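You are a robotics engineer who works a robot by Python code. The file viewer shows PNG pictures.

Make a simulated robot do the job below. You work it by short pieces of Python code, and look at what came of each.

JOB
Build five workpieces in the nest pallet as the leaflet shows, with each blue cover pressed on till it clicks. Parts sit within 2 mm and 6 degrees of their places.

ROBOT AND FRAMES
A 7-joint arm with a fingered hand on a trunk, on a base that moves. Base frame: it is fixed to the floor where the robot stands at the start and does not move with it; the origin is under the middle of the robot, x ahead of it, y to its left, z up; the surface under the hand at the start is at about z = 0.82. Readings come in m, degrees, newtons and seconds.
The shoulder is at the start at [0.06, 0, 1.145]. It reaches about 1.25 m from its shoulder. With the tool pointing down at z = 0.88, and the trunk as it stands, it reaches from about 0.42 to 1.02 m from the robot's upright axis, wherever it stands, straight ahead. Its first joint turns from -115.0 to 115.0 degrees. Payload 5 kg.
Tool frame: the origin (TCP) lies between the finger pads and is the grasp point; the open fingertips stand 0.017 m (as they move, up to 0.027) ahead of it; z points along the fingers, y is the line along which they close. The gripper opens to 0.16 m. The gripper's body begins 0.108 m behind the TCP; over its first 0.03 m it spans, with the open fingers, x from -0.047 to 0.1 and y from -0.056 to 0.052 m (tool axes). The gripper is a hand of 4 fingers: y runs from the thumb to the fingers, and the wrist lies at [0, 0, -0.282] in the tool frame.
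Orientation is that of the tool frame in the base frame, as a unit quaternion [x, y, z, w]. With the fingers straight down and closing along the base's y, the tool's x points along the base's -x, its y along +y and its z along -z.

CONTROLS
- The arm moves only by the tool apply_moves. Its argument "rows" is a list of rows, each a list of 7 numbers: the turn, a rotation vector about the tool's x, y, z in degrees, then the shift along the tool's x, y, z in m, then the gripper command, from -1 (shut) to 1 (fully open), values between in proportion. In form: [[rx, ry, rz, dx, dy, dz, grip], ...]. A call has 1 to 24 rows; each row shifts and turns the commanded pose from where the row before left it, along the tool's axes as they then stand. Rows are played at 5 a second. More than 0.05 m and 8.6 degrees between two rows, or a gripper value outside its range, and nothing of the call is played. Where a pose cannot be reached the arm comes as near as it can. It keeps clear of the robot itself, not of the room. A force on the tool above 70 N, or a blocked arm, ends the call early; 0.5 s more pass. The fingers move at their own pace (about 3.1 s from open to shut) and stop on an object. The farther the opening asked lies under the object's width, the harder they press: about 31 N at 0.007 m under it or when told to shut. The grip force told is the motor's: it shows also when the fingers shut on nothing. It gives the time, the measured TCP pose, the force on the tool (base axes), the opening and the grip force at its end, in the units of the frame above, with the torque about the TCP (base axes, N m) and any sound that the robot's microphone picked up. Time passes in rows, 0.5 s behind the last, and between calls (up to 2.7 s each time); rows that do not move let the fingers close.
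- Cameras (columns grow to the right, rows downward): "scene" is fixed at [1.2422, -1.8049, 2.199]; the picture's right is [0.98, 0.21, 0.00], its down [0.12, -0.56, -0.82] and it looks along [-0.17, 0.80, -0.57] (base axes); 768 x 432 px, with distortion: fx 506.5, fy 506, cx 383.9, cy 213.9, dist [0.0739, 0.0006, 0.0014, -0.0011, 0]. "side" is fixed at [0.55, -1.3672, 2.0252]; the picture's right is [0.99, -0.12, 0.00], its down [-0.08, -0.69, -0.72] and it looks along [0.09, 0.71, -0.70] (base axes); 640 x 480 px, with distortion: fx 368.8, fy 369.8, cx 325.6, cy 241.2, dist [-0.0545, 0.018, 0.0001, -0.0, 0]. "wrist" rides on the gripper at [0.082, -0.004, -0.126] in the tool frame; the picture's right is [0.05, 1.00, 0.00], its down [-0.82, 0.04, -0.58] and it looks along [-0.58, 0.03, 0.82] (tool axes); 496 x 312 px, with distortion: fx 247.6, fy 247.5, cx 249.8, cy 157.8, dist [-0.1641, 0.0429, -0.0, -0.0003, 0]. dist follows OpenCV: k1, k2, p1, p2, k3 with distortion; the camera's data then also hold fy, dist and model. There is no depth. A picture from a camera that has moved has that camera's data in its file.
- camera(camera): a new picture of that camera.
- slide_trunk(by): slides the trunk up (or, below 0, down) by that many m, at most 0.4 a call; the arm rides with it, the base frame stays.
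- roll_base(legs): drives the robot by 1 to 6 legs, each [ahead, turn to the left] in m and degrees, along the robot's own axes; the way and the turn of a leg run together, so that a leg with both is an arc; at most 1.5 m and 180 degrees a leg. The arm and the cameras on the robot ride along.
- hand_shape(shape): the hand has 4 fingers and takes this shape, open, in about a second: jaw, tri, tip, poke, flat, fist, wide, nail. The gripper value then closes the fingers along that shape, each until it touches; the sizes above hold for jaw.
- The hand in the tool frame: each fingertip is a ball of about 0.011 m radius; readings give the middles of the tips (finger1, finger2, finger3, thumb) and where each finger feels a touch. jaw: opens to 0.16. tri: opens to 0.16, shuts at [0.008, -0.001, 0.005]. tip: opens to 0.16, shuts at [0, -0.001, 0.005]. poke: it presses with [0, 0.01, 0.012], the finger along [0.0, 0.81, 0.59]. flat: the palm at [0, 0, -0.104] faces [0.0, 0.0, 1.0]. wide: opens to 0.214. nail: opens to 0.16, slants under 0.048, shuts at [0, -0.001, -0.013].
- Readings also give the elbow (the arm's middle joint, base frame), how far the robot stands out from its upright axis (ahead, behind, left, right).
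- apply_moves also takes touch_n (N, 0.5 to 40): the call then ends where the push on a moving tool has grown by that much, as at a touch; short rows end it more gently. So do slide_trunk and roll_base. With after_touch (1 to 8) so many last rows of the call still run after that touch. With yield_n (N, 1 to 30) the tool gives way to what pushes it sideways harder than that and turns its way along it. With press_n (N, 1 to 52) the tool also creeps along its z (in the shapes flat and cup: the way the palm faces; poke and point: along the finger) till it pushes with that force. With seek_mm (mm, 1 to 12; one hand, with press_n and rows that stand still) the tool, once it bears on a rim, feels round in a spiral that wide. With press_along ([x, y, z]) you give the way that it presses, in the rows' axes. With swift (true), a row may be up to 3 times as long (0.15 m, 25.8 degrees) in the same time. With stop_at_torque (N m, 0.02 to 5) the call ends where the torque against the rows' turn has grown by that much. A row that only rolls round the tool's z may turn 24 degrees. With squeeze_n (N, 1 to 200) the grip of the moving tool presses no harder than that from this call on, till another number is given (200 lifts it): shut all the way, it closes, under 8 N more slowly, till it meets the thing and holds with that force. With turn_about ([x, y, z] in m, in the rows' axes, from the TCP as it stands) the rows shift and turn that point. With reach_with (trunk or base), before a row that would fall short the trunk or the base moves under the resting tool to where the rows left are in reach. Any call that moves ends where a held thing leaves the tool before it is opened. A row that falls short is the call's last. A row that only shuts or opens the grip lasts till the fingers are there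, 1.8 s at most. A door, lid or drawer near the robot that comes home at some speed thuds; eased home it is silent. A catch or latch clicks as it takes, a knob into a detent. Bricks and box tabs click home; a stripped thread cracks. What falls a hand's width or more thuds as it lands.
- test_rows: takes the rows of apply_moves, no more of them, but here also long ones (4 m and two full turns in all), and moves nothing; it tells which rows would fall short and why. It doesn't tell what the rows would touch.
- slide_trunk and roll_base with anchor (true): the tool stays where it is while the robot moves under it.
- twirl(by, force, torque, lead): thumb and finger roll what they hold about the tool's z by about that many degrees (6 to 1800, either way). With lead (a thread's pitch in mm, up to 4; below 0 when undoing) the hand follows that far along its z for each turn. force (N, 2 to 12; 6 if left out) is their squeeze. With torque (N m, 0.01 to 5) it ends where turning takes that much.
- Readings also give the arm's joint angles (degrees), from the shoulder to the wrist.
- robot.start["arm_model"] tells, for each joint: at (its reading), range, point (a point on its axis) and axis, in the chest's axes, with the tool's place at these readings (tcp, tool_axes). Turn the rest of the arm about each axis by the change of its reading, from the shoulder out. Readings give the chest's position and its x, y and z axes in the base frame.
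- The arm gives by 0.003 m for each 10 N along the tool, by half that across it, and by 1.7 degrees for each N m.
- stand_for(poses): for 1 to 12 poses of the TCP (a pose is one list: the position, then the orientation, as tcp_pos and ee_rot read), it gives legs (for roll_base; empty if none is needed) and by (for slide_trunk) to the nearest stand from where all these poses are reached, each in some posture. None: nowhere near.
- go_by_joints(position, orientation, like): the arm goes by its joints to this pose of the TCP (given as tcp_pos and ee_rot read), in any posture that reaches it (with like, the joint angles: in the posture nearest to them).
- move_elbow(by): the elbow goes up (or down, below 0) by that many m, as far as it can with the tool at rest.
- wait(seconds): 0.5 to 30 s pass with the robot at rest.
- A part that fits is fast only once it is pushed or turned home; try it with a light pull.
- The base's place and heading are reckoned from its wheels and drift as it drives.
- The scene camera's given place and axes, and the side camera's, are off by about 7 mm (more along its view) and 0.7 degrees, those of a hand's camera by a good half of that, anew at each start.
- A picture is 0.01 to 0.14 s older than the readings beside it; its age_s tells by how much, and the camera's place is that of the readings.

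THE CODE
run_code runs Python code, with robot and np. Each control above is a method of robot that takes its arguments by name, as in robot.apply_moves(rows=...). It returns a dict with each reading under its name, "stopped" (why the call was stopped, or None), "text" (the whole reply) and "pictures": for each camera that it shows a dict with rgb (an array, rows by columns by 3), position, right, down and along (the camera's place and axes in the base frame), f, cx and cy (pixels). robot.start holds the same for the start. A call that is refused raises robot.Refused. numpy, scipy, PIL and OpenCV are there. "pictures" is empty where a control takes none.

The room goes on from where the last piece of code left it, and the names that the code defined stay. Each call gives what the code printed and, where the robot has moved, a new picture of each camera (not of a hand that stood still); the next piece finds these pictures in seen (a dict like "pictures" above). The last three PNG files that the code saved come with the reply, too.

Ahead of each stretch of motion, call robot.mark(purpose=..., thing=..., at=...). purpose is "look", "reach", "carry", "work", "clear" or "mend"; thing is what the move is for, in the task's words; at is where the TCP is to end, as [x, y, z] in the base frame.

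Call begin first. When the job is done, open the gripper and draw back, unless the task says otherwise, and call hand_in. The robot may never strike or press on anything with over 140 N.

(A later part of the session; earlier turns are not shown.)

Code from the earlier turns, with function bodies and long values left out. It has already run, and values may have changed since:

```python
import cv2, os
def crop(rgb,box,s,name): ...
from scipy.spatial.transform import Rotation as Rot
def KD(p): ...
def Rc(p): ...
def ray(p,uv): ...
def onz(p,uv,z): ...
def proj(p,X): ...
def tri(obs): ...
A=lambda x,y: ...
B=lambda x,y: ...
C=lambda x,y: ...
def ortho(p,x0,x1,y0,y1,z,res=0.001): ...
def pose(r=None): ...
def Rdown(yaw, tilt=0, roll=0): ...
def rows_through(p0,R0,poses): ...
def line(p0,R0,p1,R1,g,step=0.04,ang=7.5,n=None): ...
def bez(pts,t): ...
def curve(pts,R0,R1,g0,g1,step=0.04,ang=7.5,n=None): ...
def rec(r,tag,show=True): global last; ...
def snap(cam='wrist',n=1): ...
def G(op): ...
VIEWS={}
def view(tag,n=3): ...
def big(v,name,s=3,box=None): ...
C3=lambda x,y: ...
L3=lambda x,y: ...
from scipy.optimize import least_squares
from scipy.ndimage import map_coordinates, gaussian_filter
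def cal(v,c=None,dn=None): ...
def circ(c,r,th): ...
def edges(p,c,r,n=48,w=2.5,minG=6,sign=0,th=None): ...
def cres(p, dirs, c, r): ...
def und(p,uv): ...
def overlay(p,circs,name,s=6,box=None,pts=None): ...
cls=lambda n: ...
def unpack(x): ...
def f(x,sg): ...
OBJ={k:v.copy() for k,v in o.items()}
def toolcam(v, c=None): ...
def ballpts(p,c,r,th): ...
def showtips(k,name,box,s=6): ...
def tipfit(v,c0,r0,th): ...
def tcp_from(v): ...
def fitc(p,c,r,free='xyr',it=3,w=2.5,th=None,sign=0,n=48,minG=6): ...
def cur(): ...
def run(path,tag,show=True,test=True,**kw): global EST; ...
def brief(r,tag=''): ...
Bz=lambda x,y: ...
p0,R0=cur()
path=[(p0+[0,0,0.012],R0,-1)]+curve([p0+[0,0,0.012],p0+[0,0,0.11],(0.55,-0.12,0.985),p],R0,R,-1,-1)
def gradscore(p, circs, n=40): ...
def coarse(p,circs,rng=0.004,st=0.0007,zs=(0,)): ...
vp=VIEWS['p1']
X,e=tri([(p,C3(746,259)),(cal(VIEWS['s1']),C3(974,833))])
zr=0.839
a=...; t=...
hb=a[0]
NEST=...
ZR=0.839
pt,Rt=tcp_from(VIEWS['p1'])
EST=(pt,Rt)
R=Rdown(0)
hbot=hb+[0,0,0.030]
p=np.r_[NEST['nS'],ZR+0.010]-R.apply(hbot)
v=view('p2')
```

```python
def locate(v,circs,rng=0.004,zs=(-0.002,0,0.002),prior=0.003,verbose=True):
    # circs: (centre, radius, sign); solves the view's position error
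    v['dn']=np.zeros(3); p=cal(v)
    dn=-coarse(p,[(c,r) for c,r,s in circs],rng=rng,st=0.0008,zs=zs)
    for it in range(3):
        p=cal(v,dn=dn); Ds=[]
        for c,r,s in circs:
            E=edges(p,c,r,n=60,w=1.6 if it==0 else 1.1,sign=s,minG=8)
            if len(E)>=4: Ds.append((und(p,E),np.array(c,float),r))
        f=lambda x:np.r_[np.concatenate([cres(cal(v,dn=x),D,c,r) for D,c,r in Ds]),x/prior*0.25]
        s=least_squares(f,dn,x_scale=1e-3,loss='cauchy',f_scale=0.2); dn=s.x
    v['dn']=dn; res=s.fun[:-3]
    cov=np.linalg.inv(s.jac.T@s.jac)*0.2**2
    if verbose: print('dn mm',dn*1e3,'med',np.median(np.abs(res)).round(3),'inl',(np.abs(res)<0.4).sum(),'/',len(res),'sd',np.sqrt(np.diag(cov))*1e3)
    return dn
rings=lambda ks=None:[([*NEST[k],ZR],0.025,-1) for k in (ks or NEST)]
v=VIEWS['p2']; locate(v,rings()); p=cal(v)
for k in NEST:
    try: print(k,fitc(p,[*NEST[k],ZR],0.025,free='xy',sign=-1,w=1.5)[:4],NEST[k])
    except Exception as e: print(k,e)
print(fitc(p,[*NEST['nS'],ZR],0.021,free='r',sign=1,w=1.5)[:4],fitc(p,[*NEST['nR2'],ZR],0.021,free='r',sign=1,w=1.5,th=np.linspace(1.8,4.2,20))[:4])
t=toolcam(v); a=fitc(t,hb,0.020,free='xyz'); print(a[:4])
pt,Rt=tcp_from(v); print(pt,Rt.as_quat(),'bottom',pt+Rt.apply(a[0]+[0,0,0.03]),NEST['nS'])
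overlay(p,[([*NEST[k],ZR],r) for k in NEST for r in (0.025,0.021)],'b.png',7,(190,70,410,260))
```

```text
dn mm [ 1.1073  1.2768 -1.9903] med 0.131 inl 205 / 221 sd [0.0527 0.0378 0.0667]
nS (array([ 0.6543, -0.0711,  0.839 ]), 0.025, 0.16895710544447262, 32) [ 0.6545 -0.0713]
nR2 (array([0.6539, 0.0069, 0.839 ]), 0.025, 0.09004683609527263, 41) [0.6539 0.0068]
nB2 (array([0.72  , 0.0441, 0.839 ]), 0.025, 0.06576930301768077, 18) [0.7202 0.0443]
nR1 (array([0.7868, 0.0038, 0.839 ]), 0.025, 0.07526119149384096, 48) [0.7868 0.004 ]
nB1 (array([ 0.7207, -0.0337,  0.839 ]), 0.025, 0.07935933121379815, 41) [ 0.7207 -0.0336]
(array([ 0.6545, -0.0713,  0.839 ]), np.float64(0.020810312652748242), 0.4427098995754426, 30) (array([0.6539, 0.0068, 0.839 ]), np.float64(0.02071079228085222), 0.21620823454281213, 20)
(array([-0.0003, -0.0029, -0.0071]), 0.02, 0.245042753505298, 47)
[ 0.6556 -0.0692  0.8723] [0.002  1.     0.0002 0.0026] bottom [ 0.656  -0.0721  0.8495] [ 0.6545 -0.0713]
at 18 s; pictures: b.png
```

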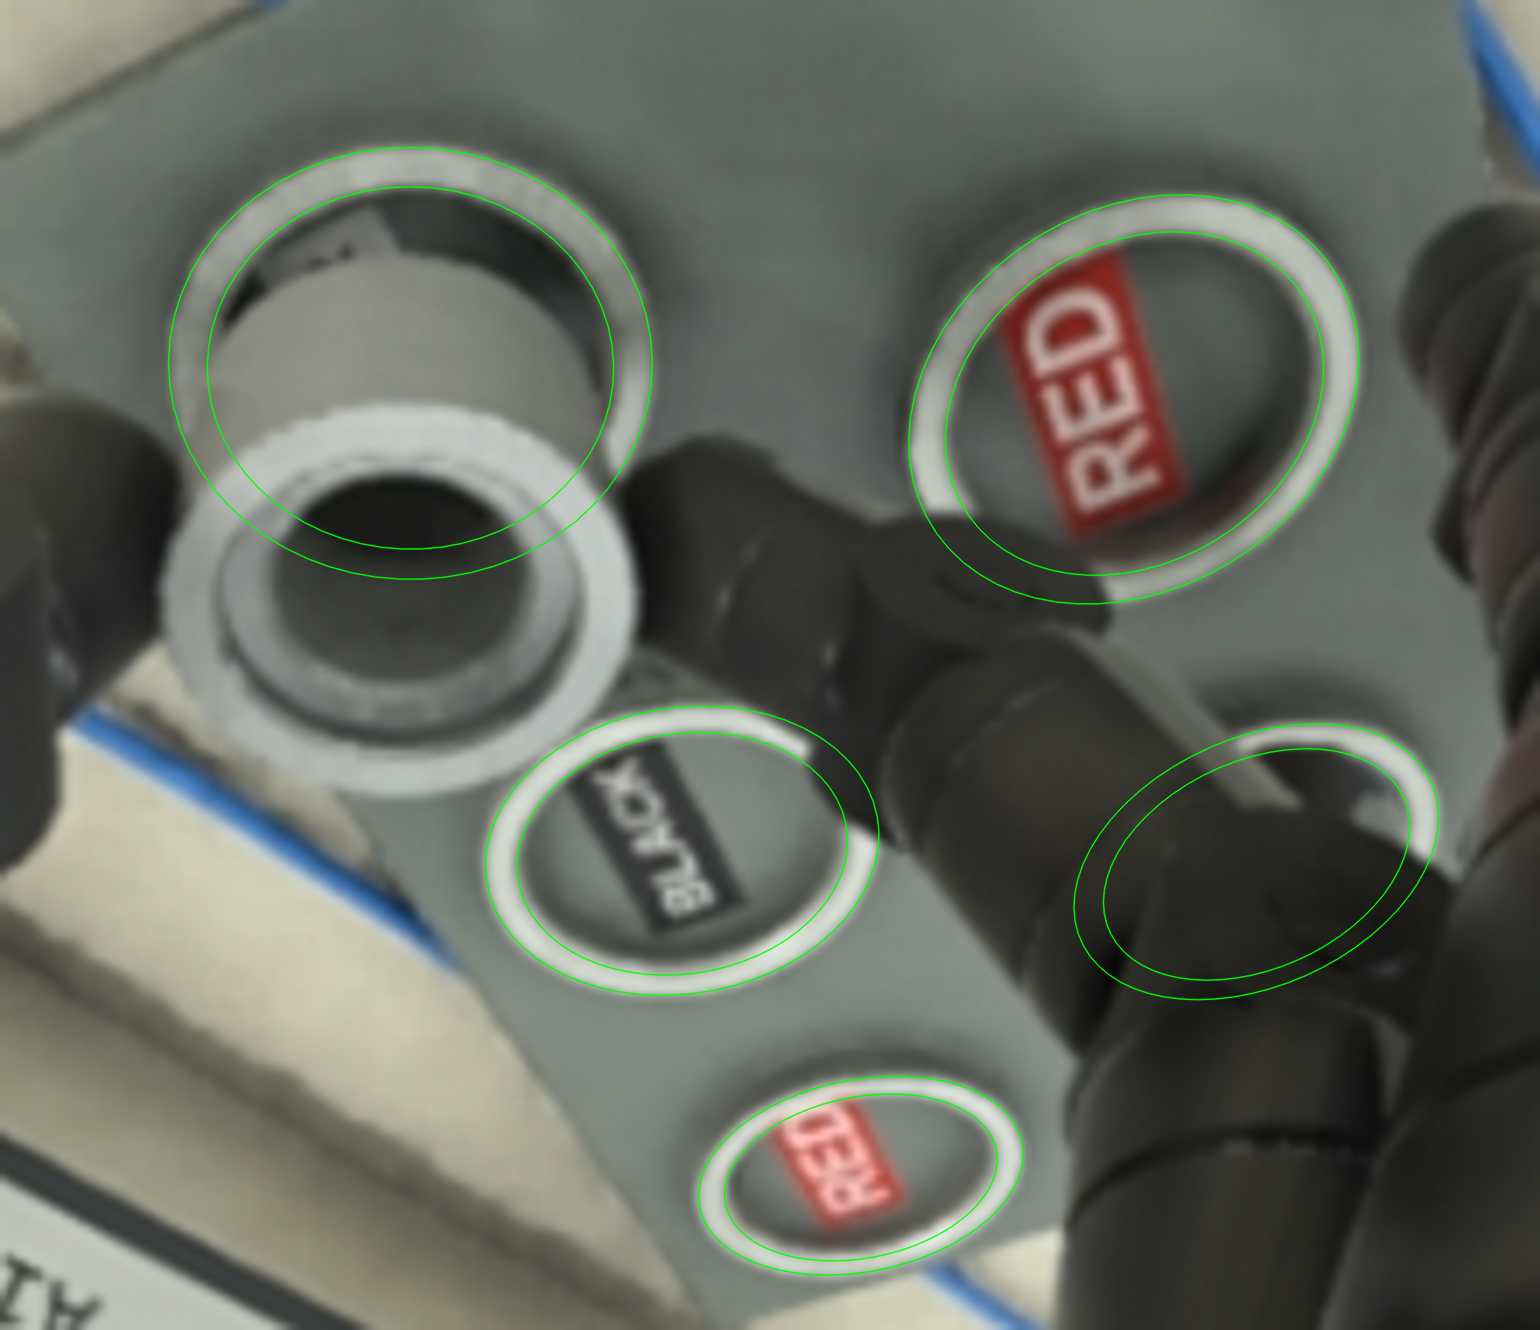

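```python
EST=(pt,Rt); hb=a[0]; hbot=hb+[0,0,0.030]
R=Rdown(0); at=lambda z:np.r_[NEST['nS'],z]-R.apply(hbot)
path=[(at(z),R,-1) for z in (0.846,0.842,0.838,0.834,0.831,0.828)]
r=run(path,'set silver',touch_n=3)
v=view('p3'); locate(v,rings(['nR2','nB1','nR1','nB2'])); 
t=toolcam(v); a=fitc(t,hb,0.020,free='xyz'); print(a[:4])
pt,Rt=tcp_from(v); print(pt,Rt.as_quat(),'bottom',pt+Rt.apply(a[0]+[0,0,0.03]),NEST['nS'])
big(v,'a.png',8,(170,80,380,220))
```

```text
set silver | time: 19.5 ; tcp_pos: [0.651, -0.0703, 0.86] ; ee_rot: [-0.002, 1.0, 0.0, -0.001] ; wrist_force: [1.0, 0.5, -0.5] ; wrist_torque: [-0.01, -0.01, -0.01] ; opening: 0.0363 ; grip_force: 10.1 ; fingertips: [[0.0298, 0.094, 0.004], [0.0004, 0.0268, 0.0059], [-0.03, 0.0942, 0.0043], [0.0001, -0.03, 0.0042]] ; touch: [-, [-0.0005, 0.0187, 0.0062], -, [-0.0003, -0.0211, 0.0042]] ; stopped in row 6: the force on the tool changed by as much as was asked; the commanded pose now lies on the row's line, as far along as the tool got
p3 cam [ 0.5723 -0.0735  0.9858] camT [ 0.079  -0.0029 -0.1256]
dn mm [-0.6418  0.6152 -1.0406] med 0.091 inl 164 / 170 sd [0.0705 0.043  0.0728]
(array([ 0.0009, -0.0031, -0.009 ]), 0.02, 0.2120138998186057, 48)
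[ 0.6534 -0.0683  0.8586] [-0.0038  1.     -0.0003 -0.001 ] bottom [ 0.6525 -0.0715  0.8376] [ 0.6545 -0.0713]
at 19 s; pictures: scene, wrist, side, a.png
```

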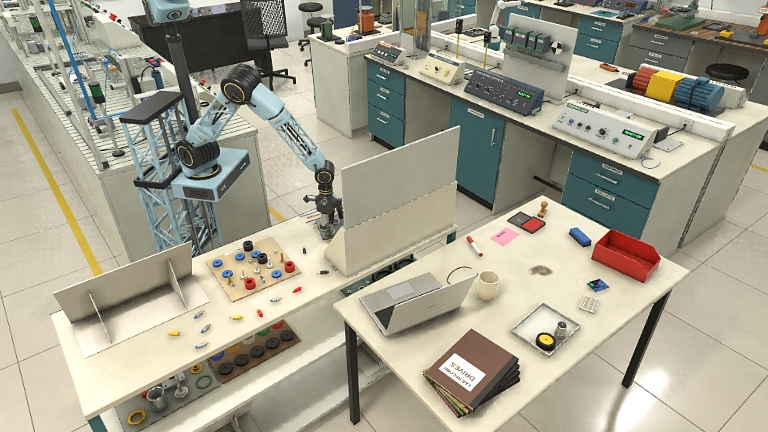

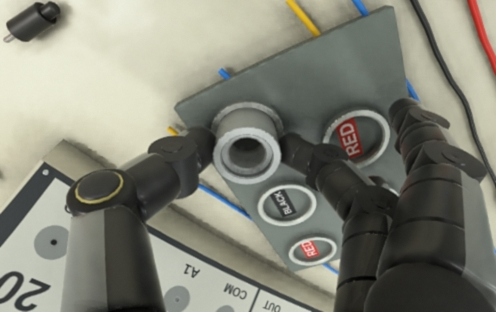

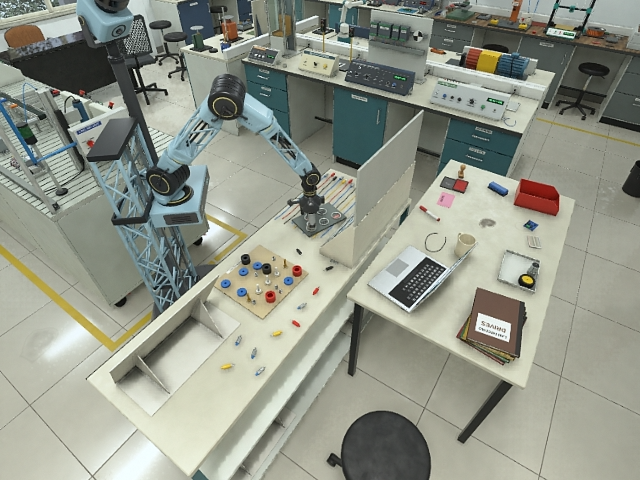

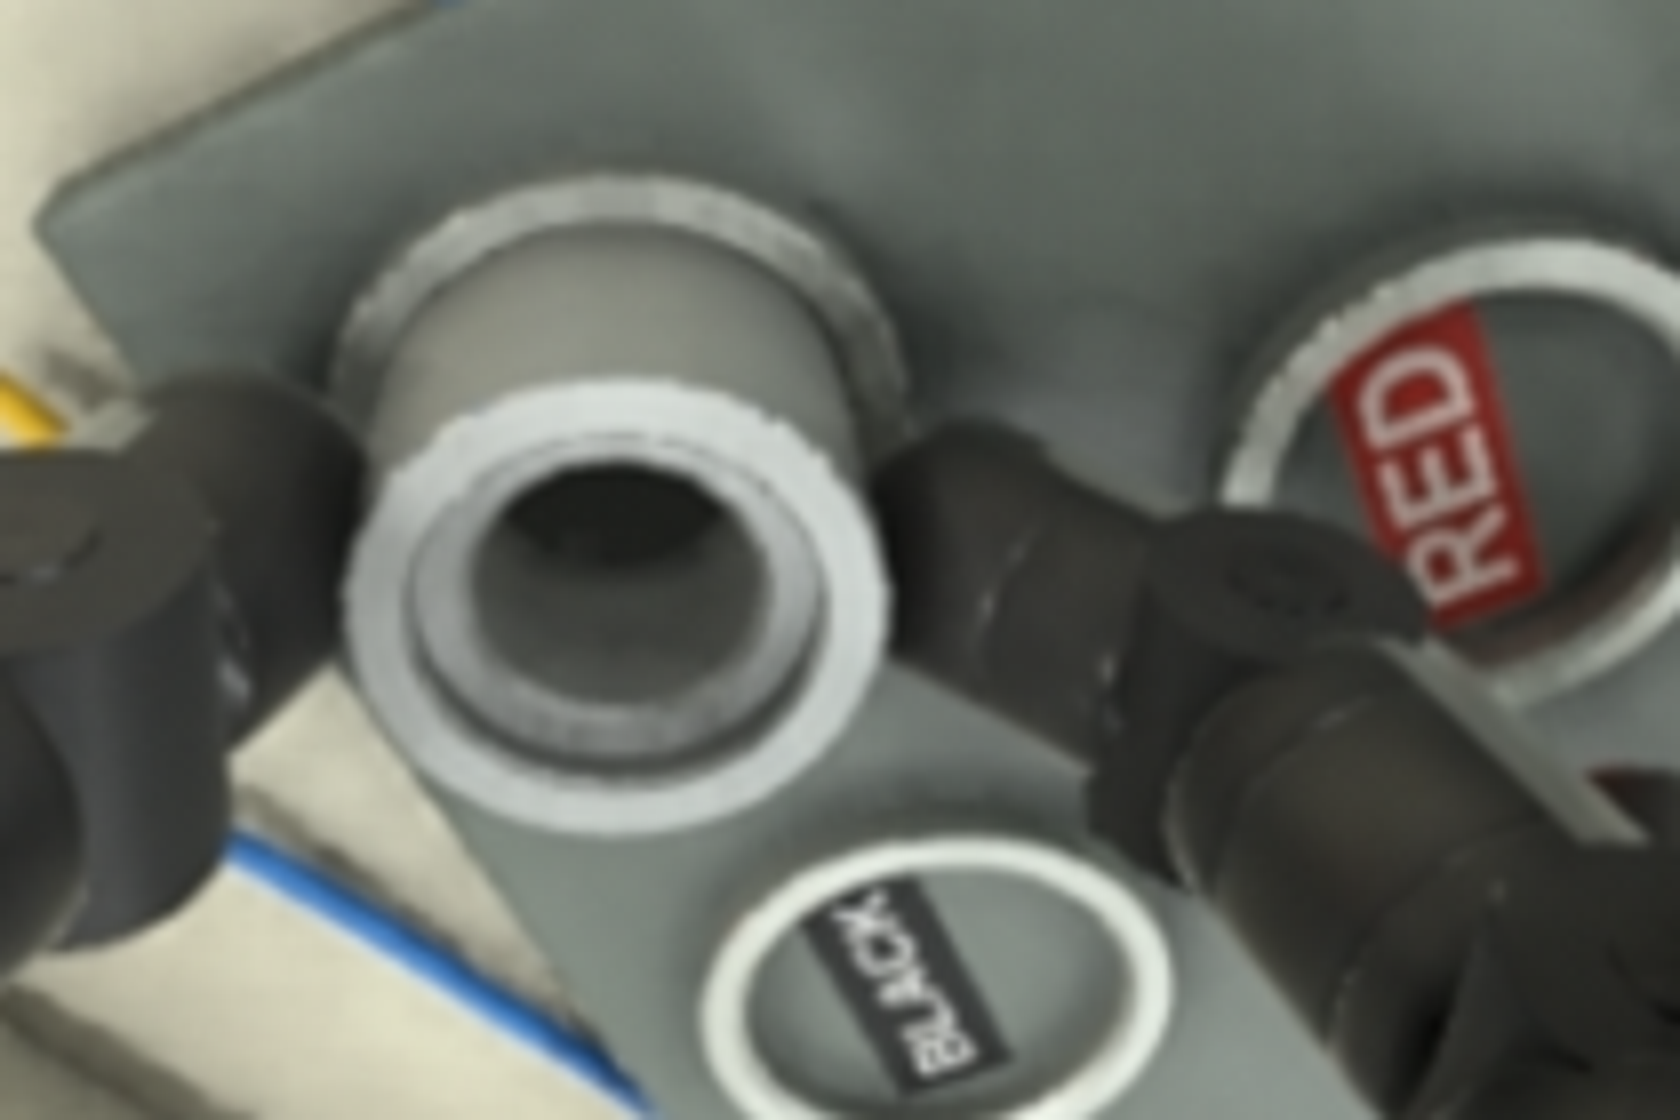

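```python
def tilted(p,c,tilt):
    # camera re-expressed in a frame whose z is the part's axis, origin c
    Q=Rot.from_rotvec([tilt[0],tilt[1],0]); q=dict(p); M=Q.inv().as_matrix()
    q.update(position=M@(p['position']-c),right=M@p['right'],down=M@p['down'],along=M@p['along']); return q
def fitpose(p,c,feats,tilt=(0,0),it=3,tprior=0.2,w=1.6,zprior=None):
    # feats: (dz, r, sign, th)
    x=np.r_[c,tilt]
    for i in range(it):
        q=tilted(p,x[:3],x[3:]); Ds=[]
        for dz,r,s,th in feats:
            E=edges(q,[0,0,dz],r,n=60,w=w if i==0 else 1.1,sign=s,th=th,minG=5)
            if len(E)>2: Ds.append((und(p,E),np.array([0,0,dz]),r))
        def f(x):
            q=tilted(p,x[:3],x[3:]); return np.r_[np.concatenate([cres(q,D,cc,r) for D,cc,r in Ds]),x[3:]/tprior*0.25,([] if zprior is None else [(x[2]-zprior[0])/zprior[1]*0.25])]
        s=least_squares(f,x,x_scale=[1e-3]*3+[0.02]*2,loss='cauchy',f_scale=0.25); x=s.x
    return x[:3],x[3:],np.median(np.abs(s.fun)),len(s.fun)
for k in ('p1','p2','p3'):
    p=cal(VIEWS[k]); pt,Rt=tcp_from(VIEWS[k]); c0=pt+Rt.apply(hb)
    c,tl,m,n=fitpose(p,c0,[(0,0.020,0,None),(0,0.0157,0,None),(-0.005,0.0111,0,None)])
    print(k,c,np.degrees(tl),m,n,'bottom',c+Rot.from_rotvec([*tl,0]).apply([0,0,-0.03]))
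q=tilted(p,c,tl)
overlay(q,[([0,0,0],0.02),([0,0,-0.03],0.02),([0,0,-0.005],0.0111)],'a.png',14,(205,90,295,190))
p=cal(VIEWS['p2'])
overlay(p,[([*NEST['nR2'],z],0.0208) for z in (ZR,ZR-0.004,ZR-0.008)],'b.png',14,(315,90,395,165))
crop(VIEWS['p2']['rgb'],(315,90,395,165),14,'c.png')
```

```text
p1 [ 0.6529 -0.0714  0.9712] [-1.5694  0.0269] 0.1524265971891977 170 bottom [ 0.6529 -0.0722  0.9412]
p2 [ 0.6559 -0.072   0.8794] [-1.238  -0.5867] 0.16370934819572236 165 bottom [ 0.6562 -0.0727  0.8494]
p3 [ 0.6536 -0.0712  0.8658] [-1.094  -2.3004] 0.1576653869488634 170 bottom [ 0.6548 -0.0717  0.8358]
at 19 s; pictures: a.png, b.png, c.png
```

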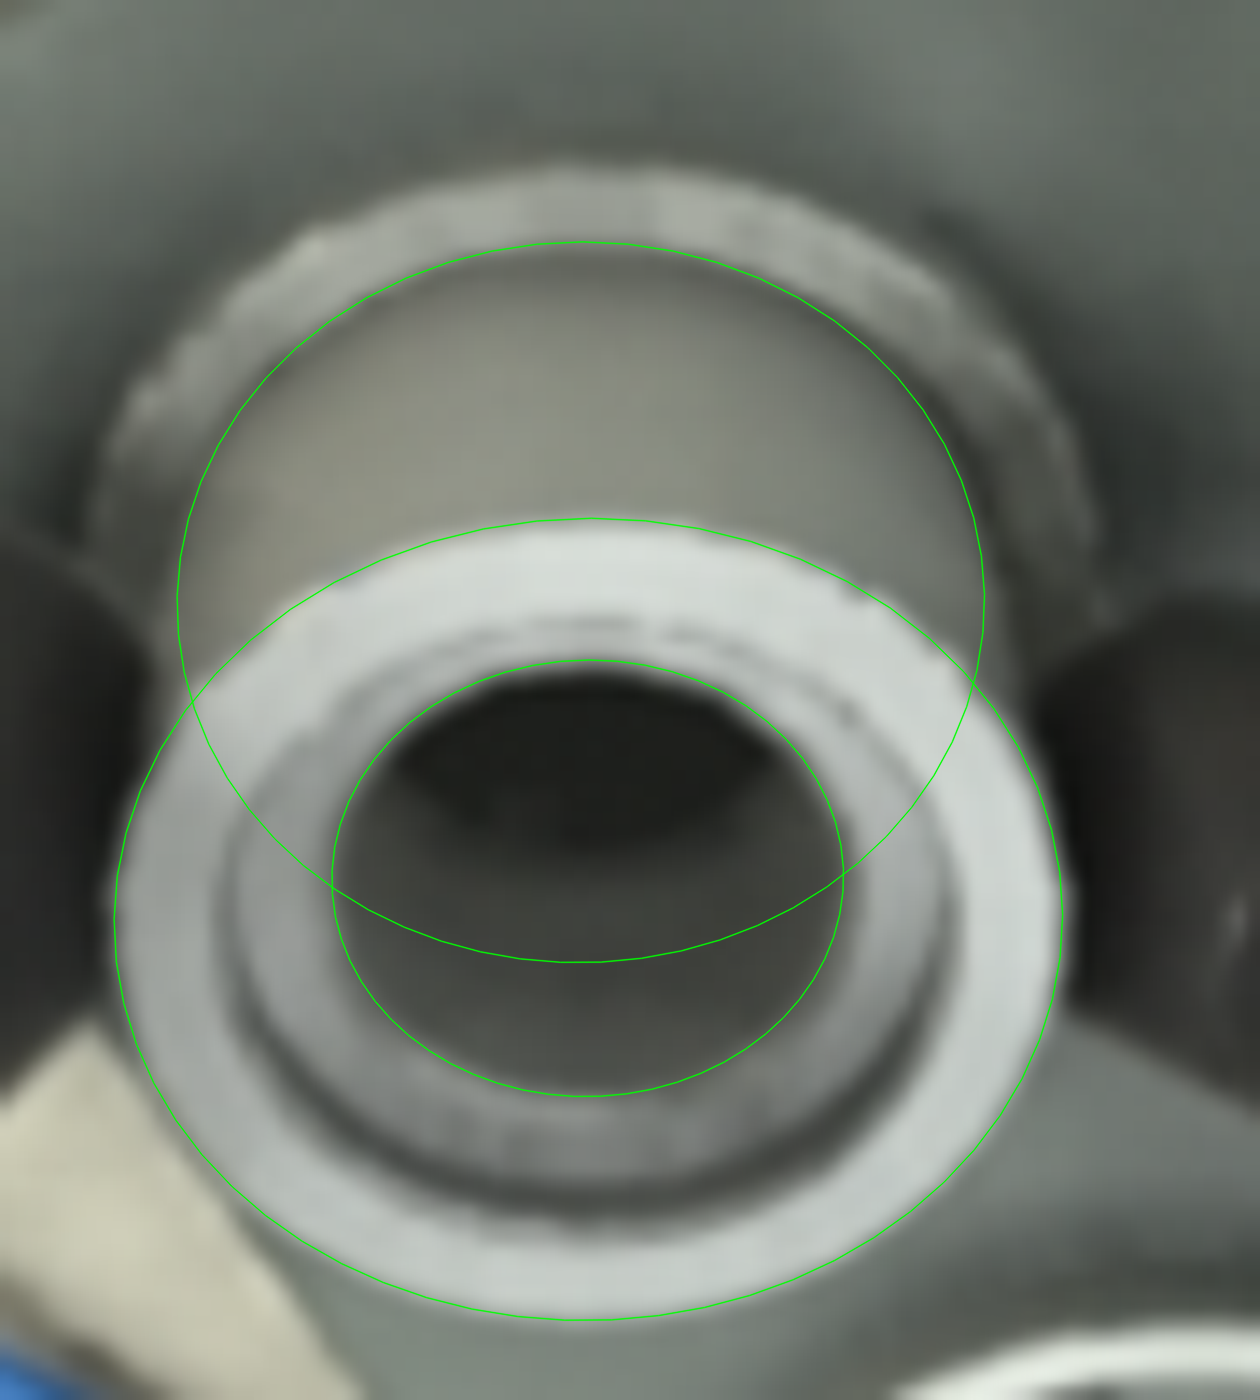

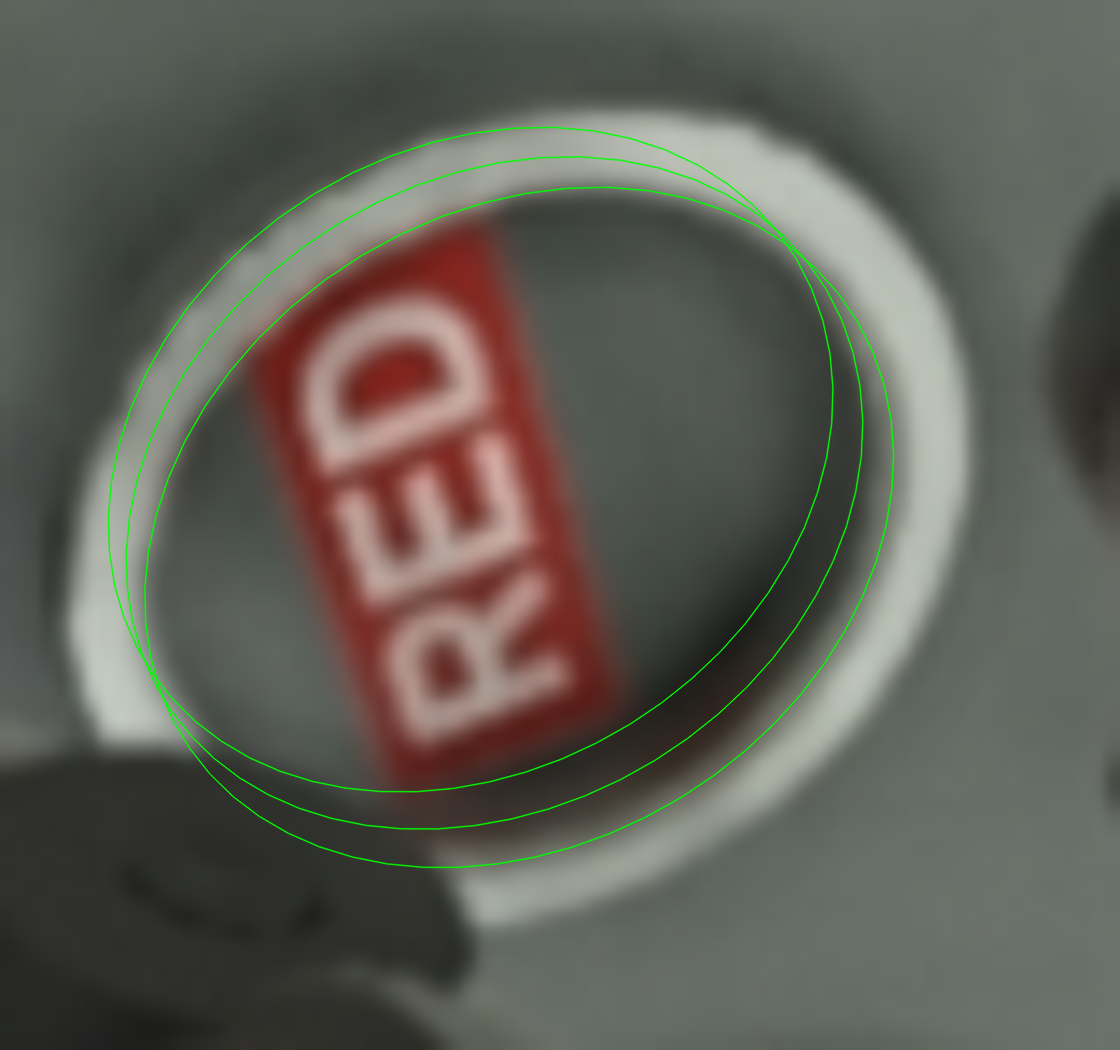

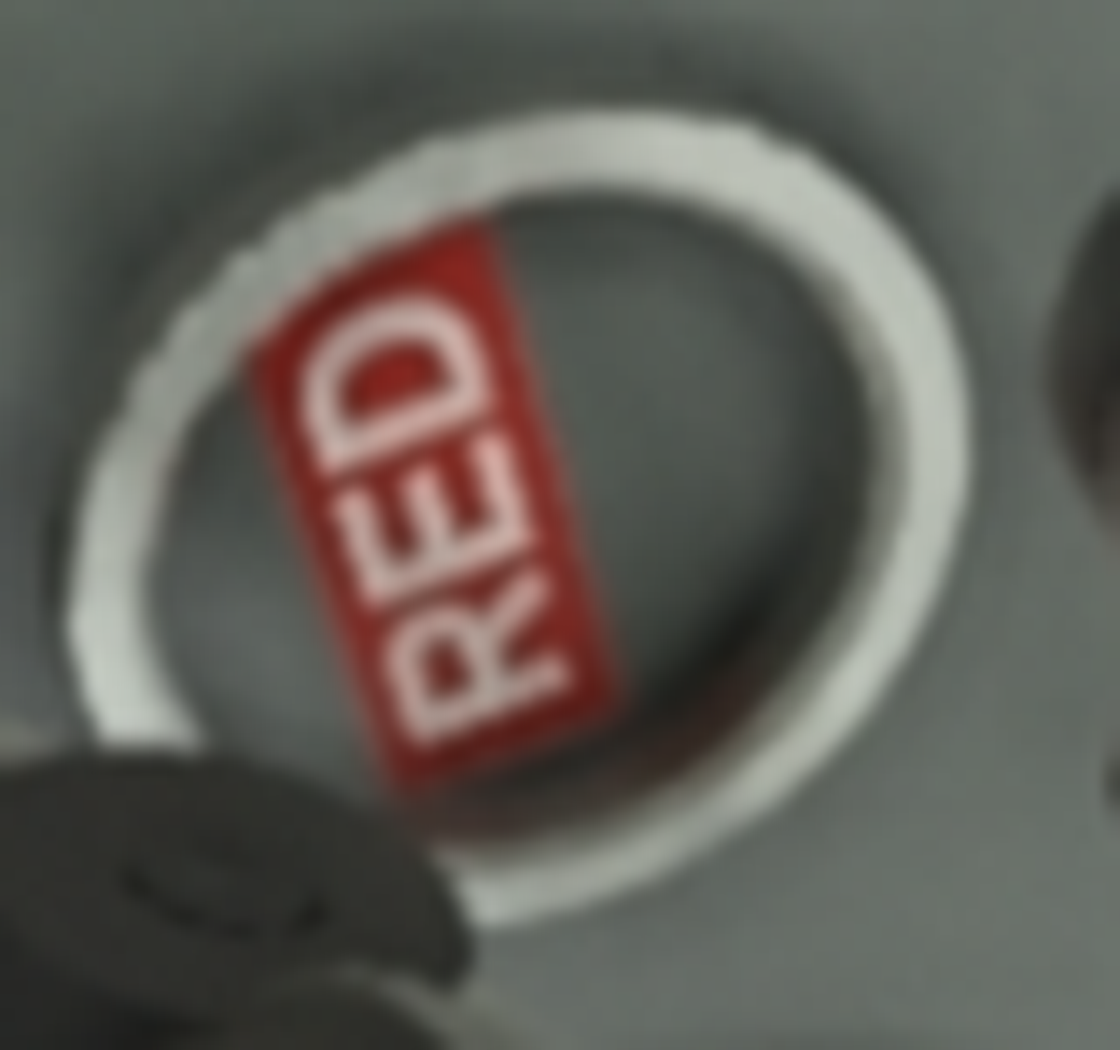

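```python
pt,Rt=tcp_from(VIEWS['p3']); EST=(pt,Rt)
path=[(pt+[0.0007,0,-d],Rt,-1) for d in (0.0015,0.003,0.004,0.005,0.006)]
r=run(path,'seat silver',touch_n=4)
v=view('p4'); locate(v,rings(['nR2','nB1','nR1','nB2'])); p=cal(v); pt,Rt=tcp_from(v)
BODYF=[(0,0.020,0,None),(0,0.0157,0,None),(-0.005,0.0111,0,None)]
c,tl,m,n=fitpose(p,pt+Rt.apply(hb),BODYF); print(pt,Rt.as_quat(),c,np.degrees(tl),m,'bottom',c+Rot.from_rotvec([*tl,0]).apply([0,0,-0.03]))
big(v,'a.png',8,(170,80,380,220))
```

```text
seat silver | time: 21.2 ; tcp_pos: [0.6521, -0.0691, 0.8574] ; ee_rot: [-0.001, 1.0, 0.0, -0.001] ; wrist_force: [1.7, 0.9, 1.0] ; wrist_torque: [0.04, -0.02, -0.02] ; opening: 0.0365 ; grip_force: 10.1 ; fingertips: [[0.0298, 0.094, 0.004], [0.0004, 0.0268, 0.0059], [-0.03, 0.0942, 0.0043], [0.0001, -0.03, 0.0042]] ; touch: [-, [-0.0008, 0.0193, 0.0065], -, [-0.0002, -0.0211, 0.0034]] ; stopped in row 5: the force on the tool changed by as much as was asked; the commanded pose now lies on the row's line, as far along as the tool got
p4 cam [ 0.5726 -0.0733  0.9825] camT [ 0.0798 -0.004  -0.1249]
dn mm [-0.4183  1.2012 -0.7555] med 0.116 inl 162 / 173 sd [0.0765 0.0451 0.0781]
[ 0.6538 -0.068   0.8555] [-0.0028  1.     -0.0015 -0.0012] [ 0.6549 -0.0709  0.8628] [-1.171   0.1811] 0.13568665114384953 bottom [ 0.6548 -0.0715  0.8328]
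at 21 s; pictures: scene, wrist, side, a.png
```

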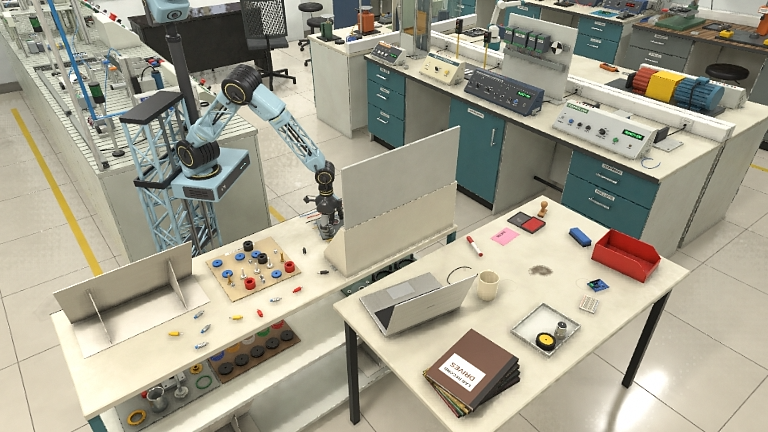

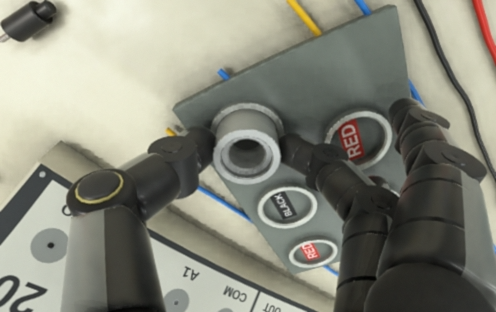

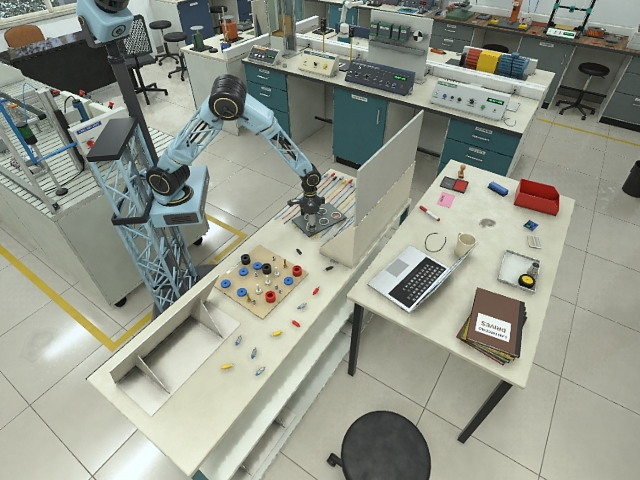

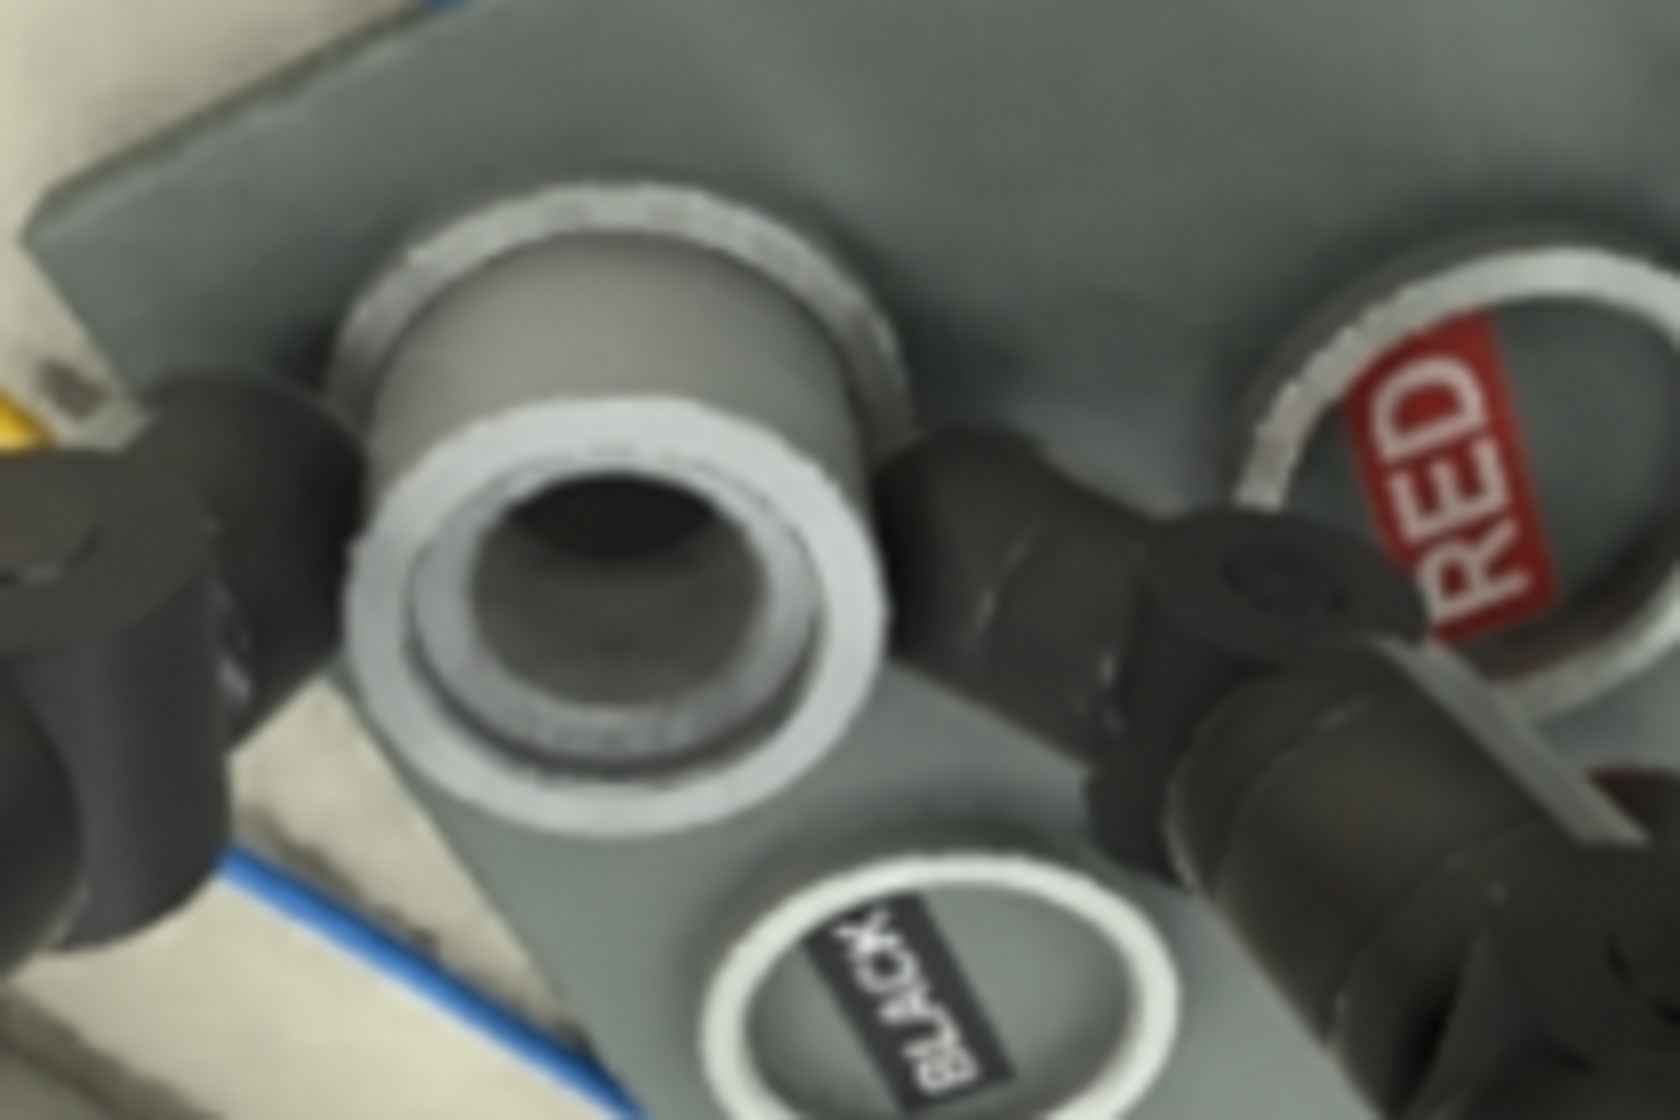

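```python
def planez(va,vb,ctr,half,zs):
    # photo-consistency of a horizontal patch between two views
    pa,pb=cal(VIEWS[va]),cal(VIEWS[vb]); out=[]
    for z in zs:
        a=ortho(pa,ctr[0]-half[0],ctr[0]+half[0],ctr[1]-half[1],ctr[1]+half[1],z,0.0003).astype(float).mean(2)
        b=ortho(pb,ctr[0]-half[0],ctr[0]+half[0],ctr[1]-half[1],ctr[1]+half[1],z,0.0003).astype(float).mean(2)
        a-=gaussian_filter(a,8);b-=gaussian_filter(b,8); out.append((a*b).sum()/np.sqrt((a*a).sum()*(b*b).sum()))
    return np.array(out)
zs=np.arange(0.828,0.838,0.0005)
for vb_ in ('p2','p3'):
    s=planez('p1',vb_,NEST['nR2']-[0.002,0.003],(0.009,0.009),zs); print(vb_,zs[np.argmax(s)],s.round(2))
s=planez('p1','p2',NEST['nR1'],(0.008,0.008),zs); print(zs[np.argmax(s)],s.round(2))
```

```text
p2 0.8339999999999993 [0.52 0.58 0.63 0.69 0.74 0.79 0.83 0.87 0.9  0.93 0.95 0.96 0.96 0.95 0.93 0.91 0.88 0.83 0.78 0.72 0.65]
p3 0.8334999999999994 [0.41 0.48 0.55 0.63 0.7  0.76 0.82 0.87 0.91 0.94 0.96 0.96 0.94 0.92 0.87 0.82 0.75 0.68 0.59 0.49 0.39]
0.8329999999999994 [0.33 0.43 0.54 0.64 0.72 0.79 0.85 0.89 0.92 0.94 0.94 0.93 0.91 0.86 0.8  0.73 0.68 0.64 0.59 0.52 0.45]
at 21 s; pictures: none, as the robot has not moved
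```

```python
ZF=0.833; ZBOARD=0.8248
p=cal(VIEWS['b1'])
SPR=dict(zip(['sp1','sp2','sp3','sp4','sp5'],onz(p,[C3(443,438),C3(719,322),C3(656,525),C3(636,561),C3(962,391)],0.833)[:,:2]))
OBJ.update(SPR); print(SPR)
OBST={}
for n,c in OBJ.items():
    OBST[n]=[(c,0.020,0.8405)] if n.startswith('cov') else [(c,0.004,0.873),(c,0.013,0.835)] if cls(n)=='rod' else [(c,0.007,0.842)] if n.startswith('sp') else [(c,0.020,0.855)]
for k,c in NEST.items(): OBST[k]=[(c,0.025,ZR)]
OBST['silver']=[(NEST['nS'],0.020,0.863)]
def hand_spheres(w,idle=True):
    S_=[]
    def chain(pts):
        for (a,ra),(b,rb) in zip(pts[:-1],pts[1:]):
            for f in (0,0.33,0.66): S_.append((*(np.array(a)*(1-f)+np.array(b)*f),ra*(1-f)+rb*f))
    for sg,r0 in ((1,0.011),(-1,0.0128)):
        chain([((0,-0.003+sg*(w/2+r0),0.005),r0),((0,-0.002+sg*(w/2+0.022),-0.020),0.015),((0,sg*0.068,-0.053),0.019),((0,sg*0.045,-0.10),0.02)])
    if idle:
      for x in (0.03,-0.03):
        for y,z in ((0.093,0.005),(0.108,-0.003),(0.125,-0.015)):
            chain([((x,y,z),0.011),((x,y-0.014,z-0.027),0.014),((x,0.062+(y-0.093)*0.4,-0.056),0.017),((x,0.045,-0.10),0.018)])
    S_+= [(0.085,0,-0.135,0.03),(0,0,-0.14,0.06),(0,0,-0.28,0.07)]
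    return np.array(S_)
PN=np.array([0.767,-0.641]); PF=np.array([0.681,-0.2228]); PU=np.array([0.641,0.767])
def clearance(p,R,w,skip=(),spheres=None):
    H=hand_spheres(w) if spheres is None else spheres; X=R.apply(H[:,:3])+p; r=H[:,3]; best=(9,None)
    for n,L in OBST.items():
        if n in skip: continue
        for c,Rr,top in L:
            h=np.maximum(np.linalg.norm(X[:,:2]-c,axis=1)-Rr,0); v=np.maximum(X[:,2]-top,0); d=(np.hypot(h,v)-r).min()
            if d<best[0]: best=(d,n)
    a=(X[:,:2]-PF)@PN; u=(X[:,:2]-PF)@PU
    d1=np.maximum(np.maximum(-a*0.842+(X[:,2]-0.851)*0.539,-a),-u); d1=np.minimum(d1,np.maximum(np.maximum(0.137-a,-u),X[:,2]-1.32))
    d=(d1-r).min()
    if d<best[0]: best=(d,'panel')
    # leaflet stand
    q=X-np.array([0.18,-0.45,0.82]); ds=np.maximum(np.maximum(q@[-0.651,0.562,0.51],q[:,:2]@[0.653,0.757]-0.015),X[:,2]-1.11); ds=np.maximum(ds,q[:,:2]@[0.757,-0.653]-0.2)
    d=(ds-r).min()
    if d<best[0]: best=(d,'stand')
    return best
def scan(c,z,w,skip=(),yaws=range(-180,91,15),spheres=None):
    out=[]
    for y in yaws:
        d,n=clearance(np.r_[c,z],Rdown(y),w,skip,spheres); out.append(f'{y}:{d*1e3:.0f}{n if d<0.006 else ""}')
    return ' '.join(out)
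for n in ('blk1','blk2','red1','red2'): print(n,scan(OBJ[n],0.853,0.054,(n,)))
for k in ('nB1','nR1','nR2','nB2'):
    print(k,scan(NEST[k],0.859,0.052,tuple(NEST))); OBST['x'+k]=[(NEST[k],0.02,0.863)]
for k in ('nB1','nR1','nR2','nB2'): del OBST['x'+k]
```

```text
{'sp1': array([ 0.385 , -0.4753]), 'sp2': array([ 0.3943, -0.3309]), 'sp3': array([ 0.4766, -0.4112]), 'sp4': array([ 0.4927, -0.4333]), 'sp5': array([ 0.4729, -0.2486])}
blk1 -180:1sp2 -165:-5sp2 -150:-11blk2 -135:-10blk2 -120:-10blk2 -105:-11blk2 -90:5blk2 -75:4sp5 -60:20 -45:9 -30:0cov3 -15:-4cov3 0:-5cov3 15:0cov3 30:-1cov4 45:-5cov4 60:-5cov4 75:-1cov4 90:7
blk2 -180:-10pis1 -165:0pis2 -150:-5cov4 -135:-7pis3 -120:-15pis3 -105:-9br2 -90:-10red1 -75:-6sp2 -60:-12br2 -45:-0sp2 -30:10 -15:3pis2 0:-5pis2 15:-1pis2 30:-11blk1 45:-10blk1 60:-15pis3 75:-11blk1 90:0cov3
red1 -180:11 -165:14 -150:2br2 -135:-4br2 -120:1br2 -105:13 -90:11 -75:1cov5 -60:-5cov5 -45:-5cov5 -30:-5cov5 -15:-2cov5 0:8 15:4br2 30:2br2 45:-3br2 60:-10blk2 75:-5pis3 90:-10blk2
red2 -180:8 -165:14 -150:2pis1 -135:-5pis1 -120:0pis1 -105:12 -90:8 -75:-1cov5 -60:-4cov5 -45:1sp4 -30:-7pis3 -15:-13pis2 0:-11pis3 15:-1pis2 30:-12pis2 45:-3pis1 60:-7br1 75:-7br1 90:-1cov2
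nB1 -180:-9panel -165:-23panel -150:-30panel -135:-29panel -120:-30panel -105:-28panel -90:-19panel -75:-3panel -60:-3silver -45:1silver -30:10 -15:21 0:33 15:40 30:35 45:33 60:25 75:7 90:-9silver
nR1 -180:-31panel -165:-45panel -150:-52panel -135:-52panel -120:-53panel -105:-51panel -90:-41panel -75:-26panel -60:-6panel -45:1xnB1 -30:10 -15:21 0:23 15:16 30:11 45:9 60:10 75:7 90:-8xnB1
nR2 -180:-1silver -165:-12silver -150:-11xnB1 -135:-12xnB1 -120:-2xnB1 -105:-12xnB1 -90:-8xnB1 -75:-10xnR1 -60:8 -45:23 -30:11 -15:2silver 0:-1silver 15:2silver 30:10 45:2xnB1 60:-1xnB1 75:3xnB1 90:12
nB2 -180:-1xnB1 -165:-12xnB1 -150:-10xnR1 -135:-12xnR1 -120:-2xnR1 -105:-12xnR1 -90:-8xnR1 -75:0xnR2 -60:-3xnR2 -45:1xnR2 -30:10 -15:2xnB1 0:-1xnB1 15:2xnB1 30:10 45:2xnR1 60:-1xnR1 75:3xnR1 90:-9xnR2
at 21 s; pictures: none, as the robot has not moved
```

```python
PIN=np.array([-0.0007,-0.003,0])   # where the pinch closes, tool frame as the camera sees it
def hop(p0,R0,p1,R1,g0,g1,up0,up1,step=0.04,n=None):
    # rise straight, arc over, come down straight
    return curve([p0,p0+[0,0,up0],p1+[0,0,up1],p1],R0,R1,g0,g1,step=step,n=n)
def pathclear(path,w,skip=()):
    return [f'{clearance(q,Q,w,skip)[0]*1e3:.0f}' for q,Q,g in path]
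EST=(pt,Rt)
R=Rdown(-30); p=np.r_[OBJ['blk2'],0.895]-R.apply(PIN)
g=G(0.054)
up=pt+[0,0,0.03]
path=[(pt,Rt,g),(pt+[0,0,0.012],Rt,g),(up,Rt,g)]+hop(up,Rt,p,R,g,g,0.07,0.06)
print(len(path),pathclear(path,0.054,('silver',*NEST)))
robot.mark(purpose='clear',thing='silver body',at=list(map(float,up)))
r=run(path[:3],'release silver')
v=view('p5'); locate(v,rings(['nR2','nB1','nR1','nB2'])); 
c,tl,m,n=fitpose(cal(v),np.r_[NEST['nS'],0.863],BODYF); print(c,np.degrees(tl),m,tcp_from(v)[0],up)
robot.mark(purpose='reach',thing='black body',at=[*map(float,p[:2]),0.853])
r=run(path[3:],'above blk2')
v=view('k1'); big(v,'a.png')
```

```text
12 ['72', '76', '81', '99', '109', '115', '90', '65', '54', '51', '45', '26']
release silver | time: 23.3 ; tcp_pos: [0.6516, -0.07, 0.884] ; ee_rot: [-0.001, 1.0, 0.0, -0.002] ; wrist_force: [-0.4, -0.2, -0.5] ; wrist_torque: [-0.01, 0.04, -0.02] ; opening: 0.0525 ; grip_force: 0.1 ; fingertips: [[0.0306, 0.1234, -0.0149], [-0.0001, 0.0371, 0.0074], [-0.03, 0.1245, -0.0154], [-0.0002, -0.0389, 0.0041]]
p5 cam [ 0.5708 -0.0739  1.0112] camT [ 0.0813 -0.0037 -0.1269]
dn mm [ 0.595   1.1735 -1.3305] med 0.128 inl 173 / 182 sd [0.0779 0.0533 0.0926]
[ 0.655  -0.0708  0.8614] [-0.5611 -0.6653] 0.15184496896727295 [ 0.6533 -0.069   0.8838] [ 0.6538 -0.068   0.8855]
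above blk2 | time: 26.0 ; tcp_pos: [0.4378, -0.31, 0.8933] ; ee_rot: [0.26, 0.966, 0.003, -0.001] ; wrist_force: [0.1, 0.9, 0.2] ; wrist_torque: [0.0, -0.02, -0.02] ; opening: 0.0525 ; grip_force: 0.1 ; fingertips: [[0.0306, 0.1234, -0.0149], [-0.0001, 0.0371, 0.0074], [-0.03, 0.1245, -0.0154], [-0.0002, -0.0389, 0.0041]]
k1 cam [ 0.3671 -0.2722  1.0188] camT [ 0.0806 -0.0021 -0.1252]
at 26 s; pictures: scene, wrist, side, a.png
```

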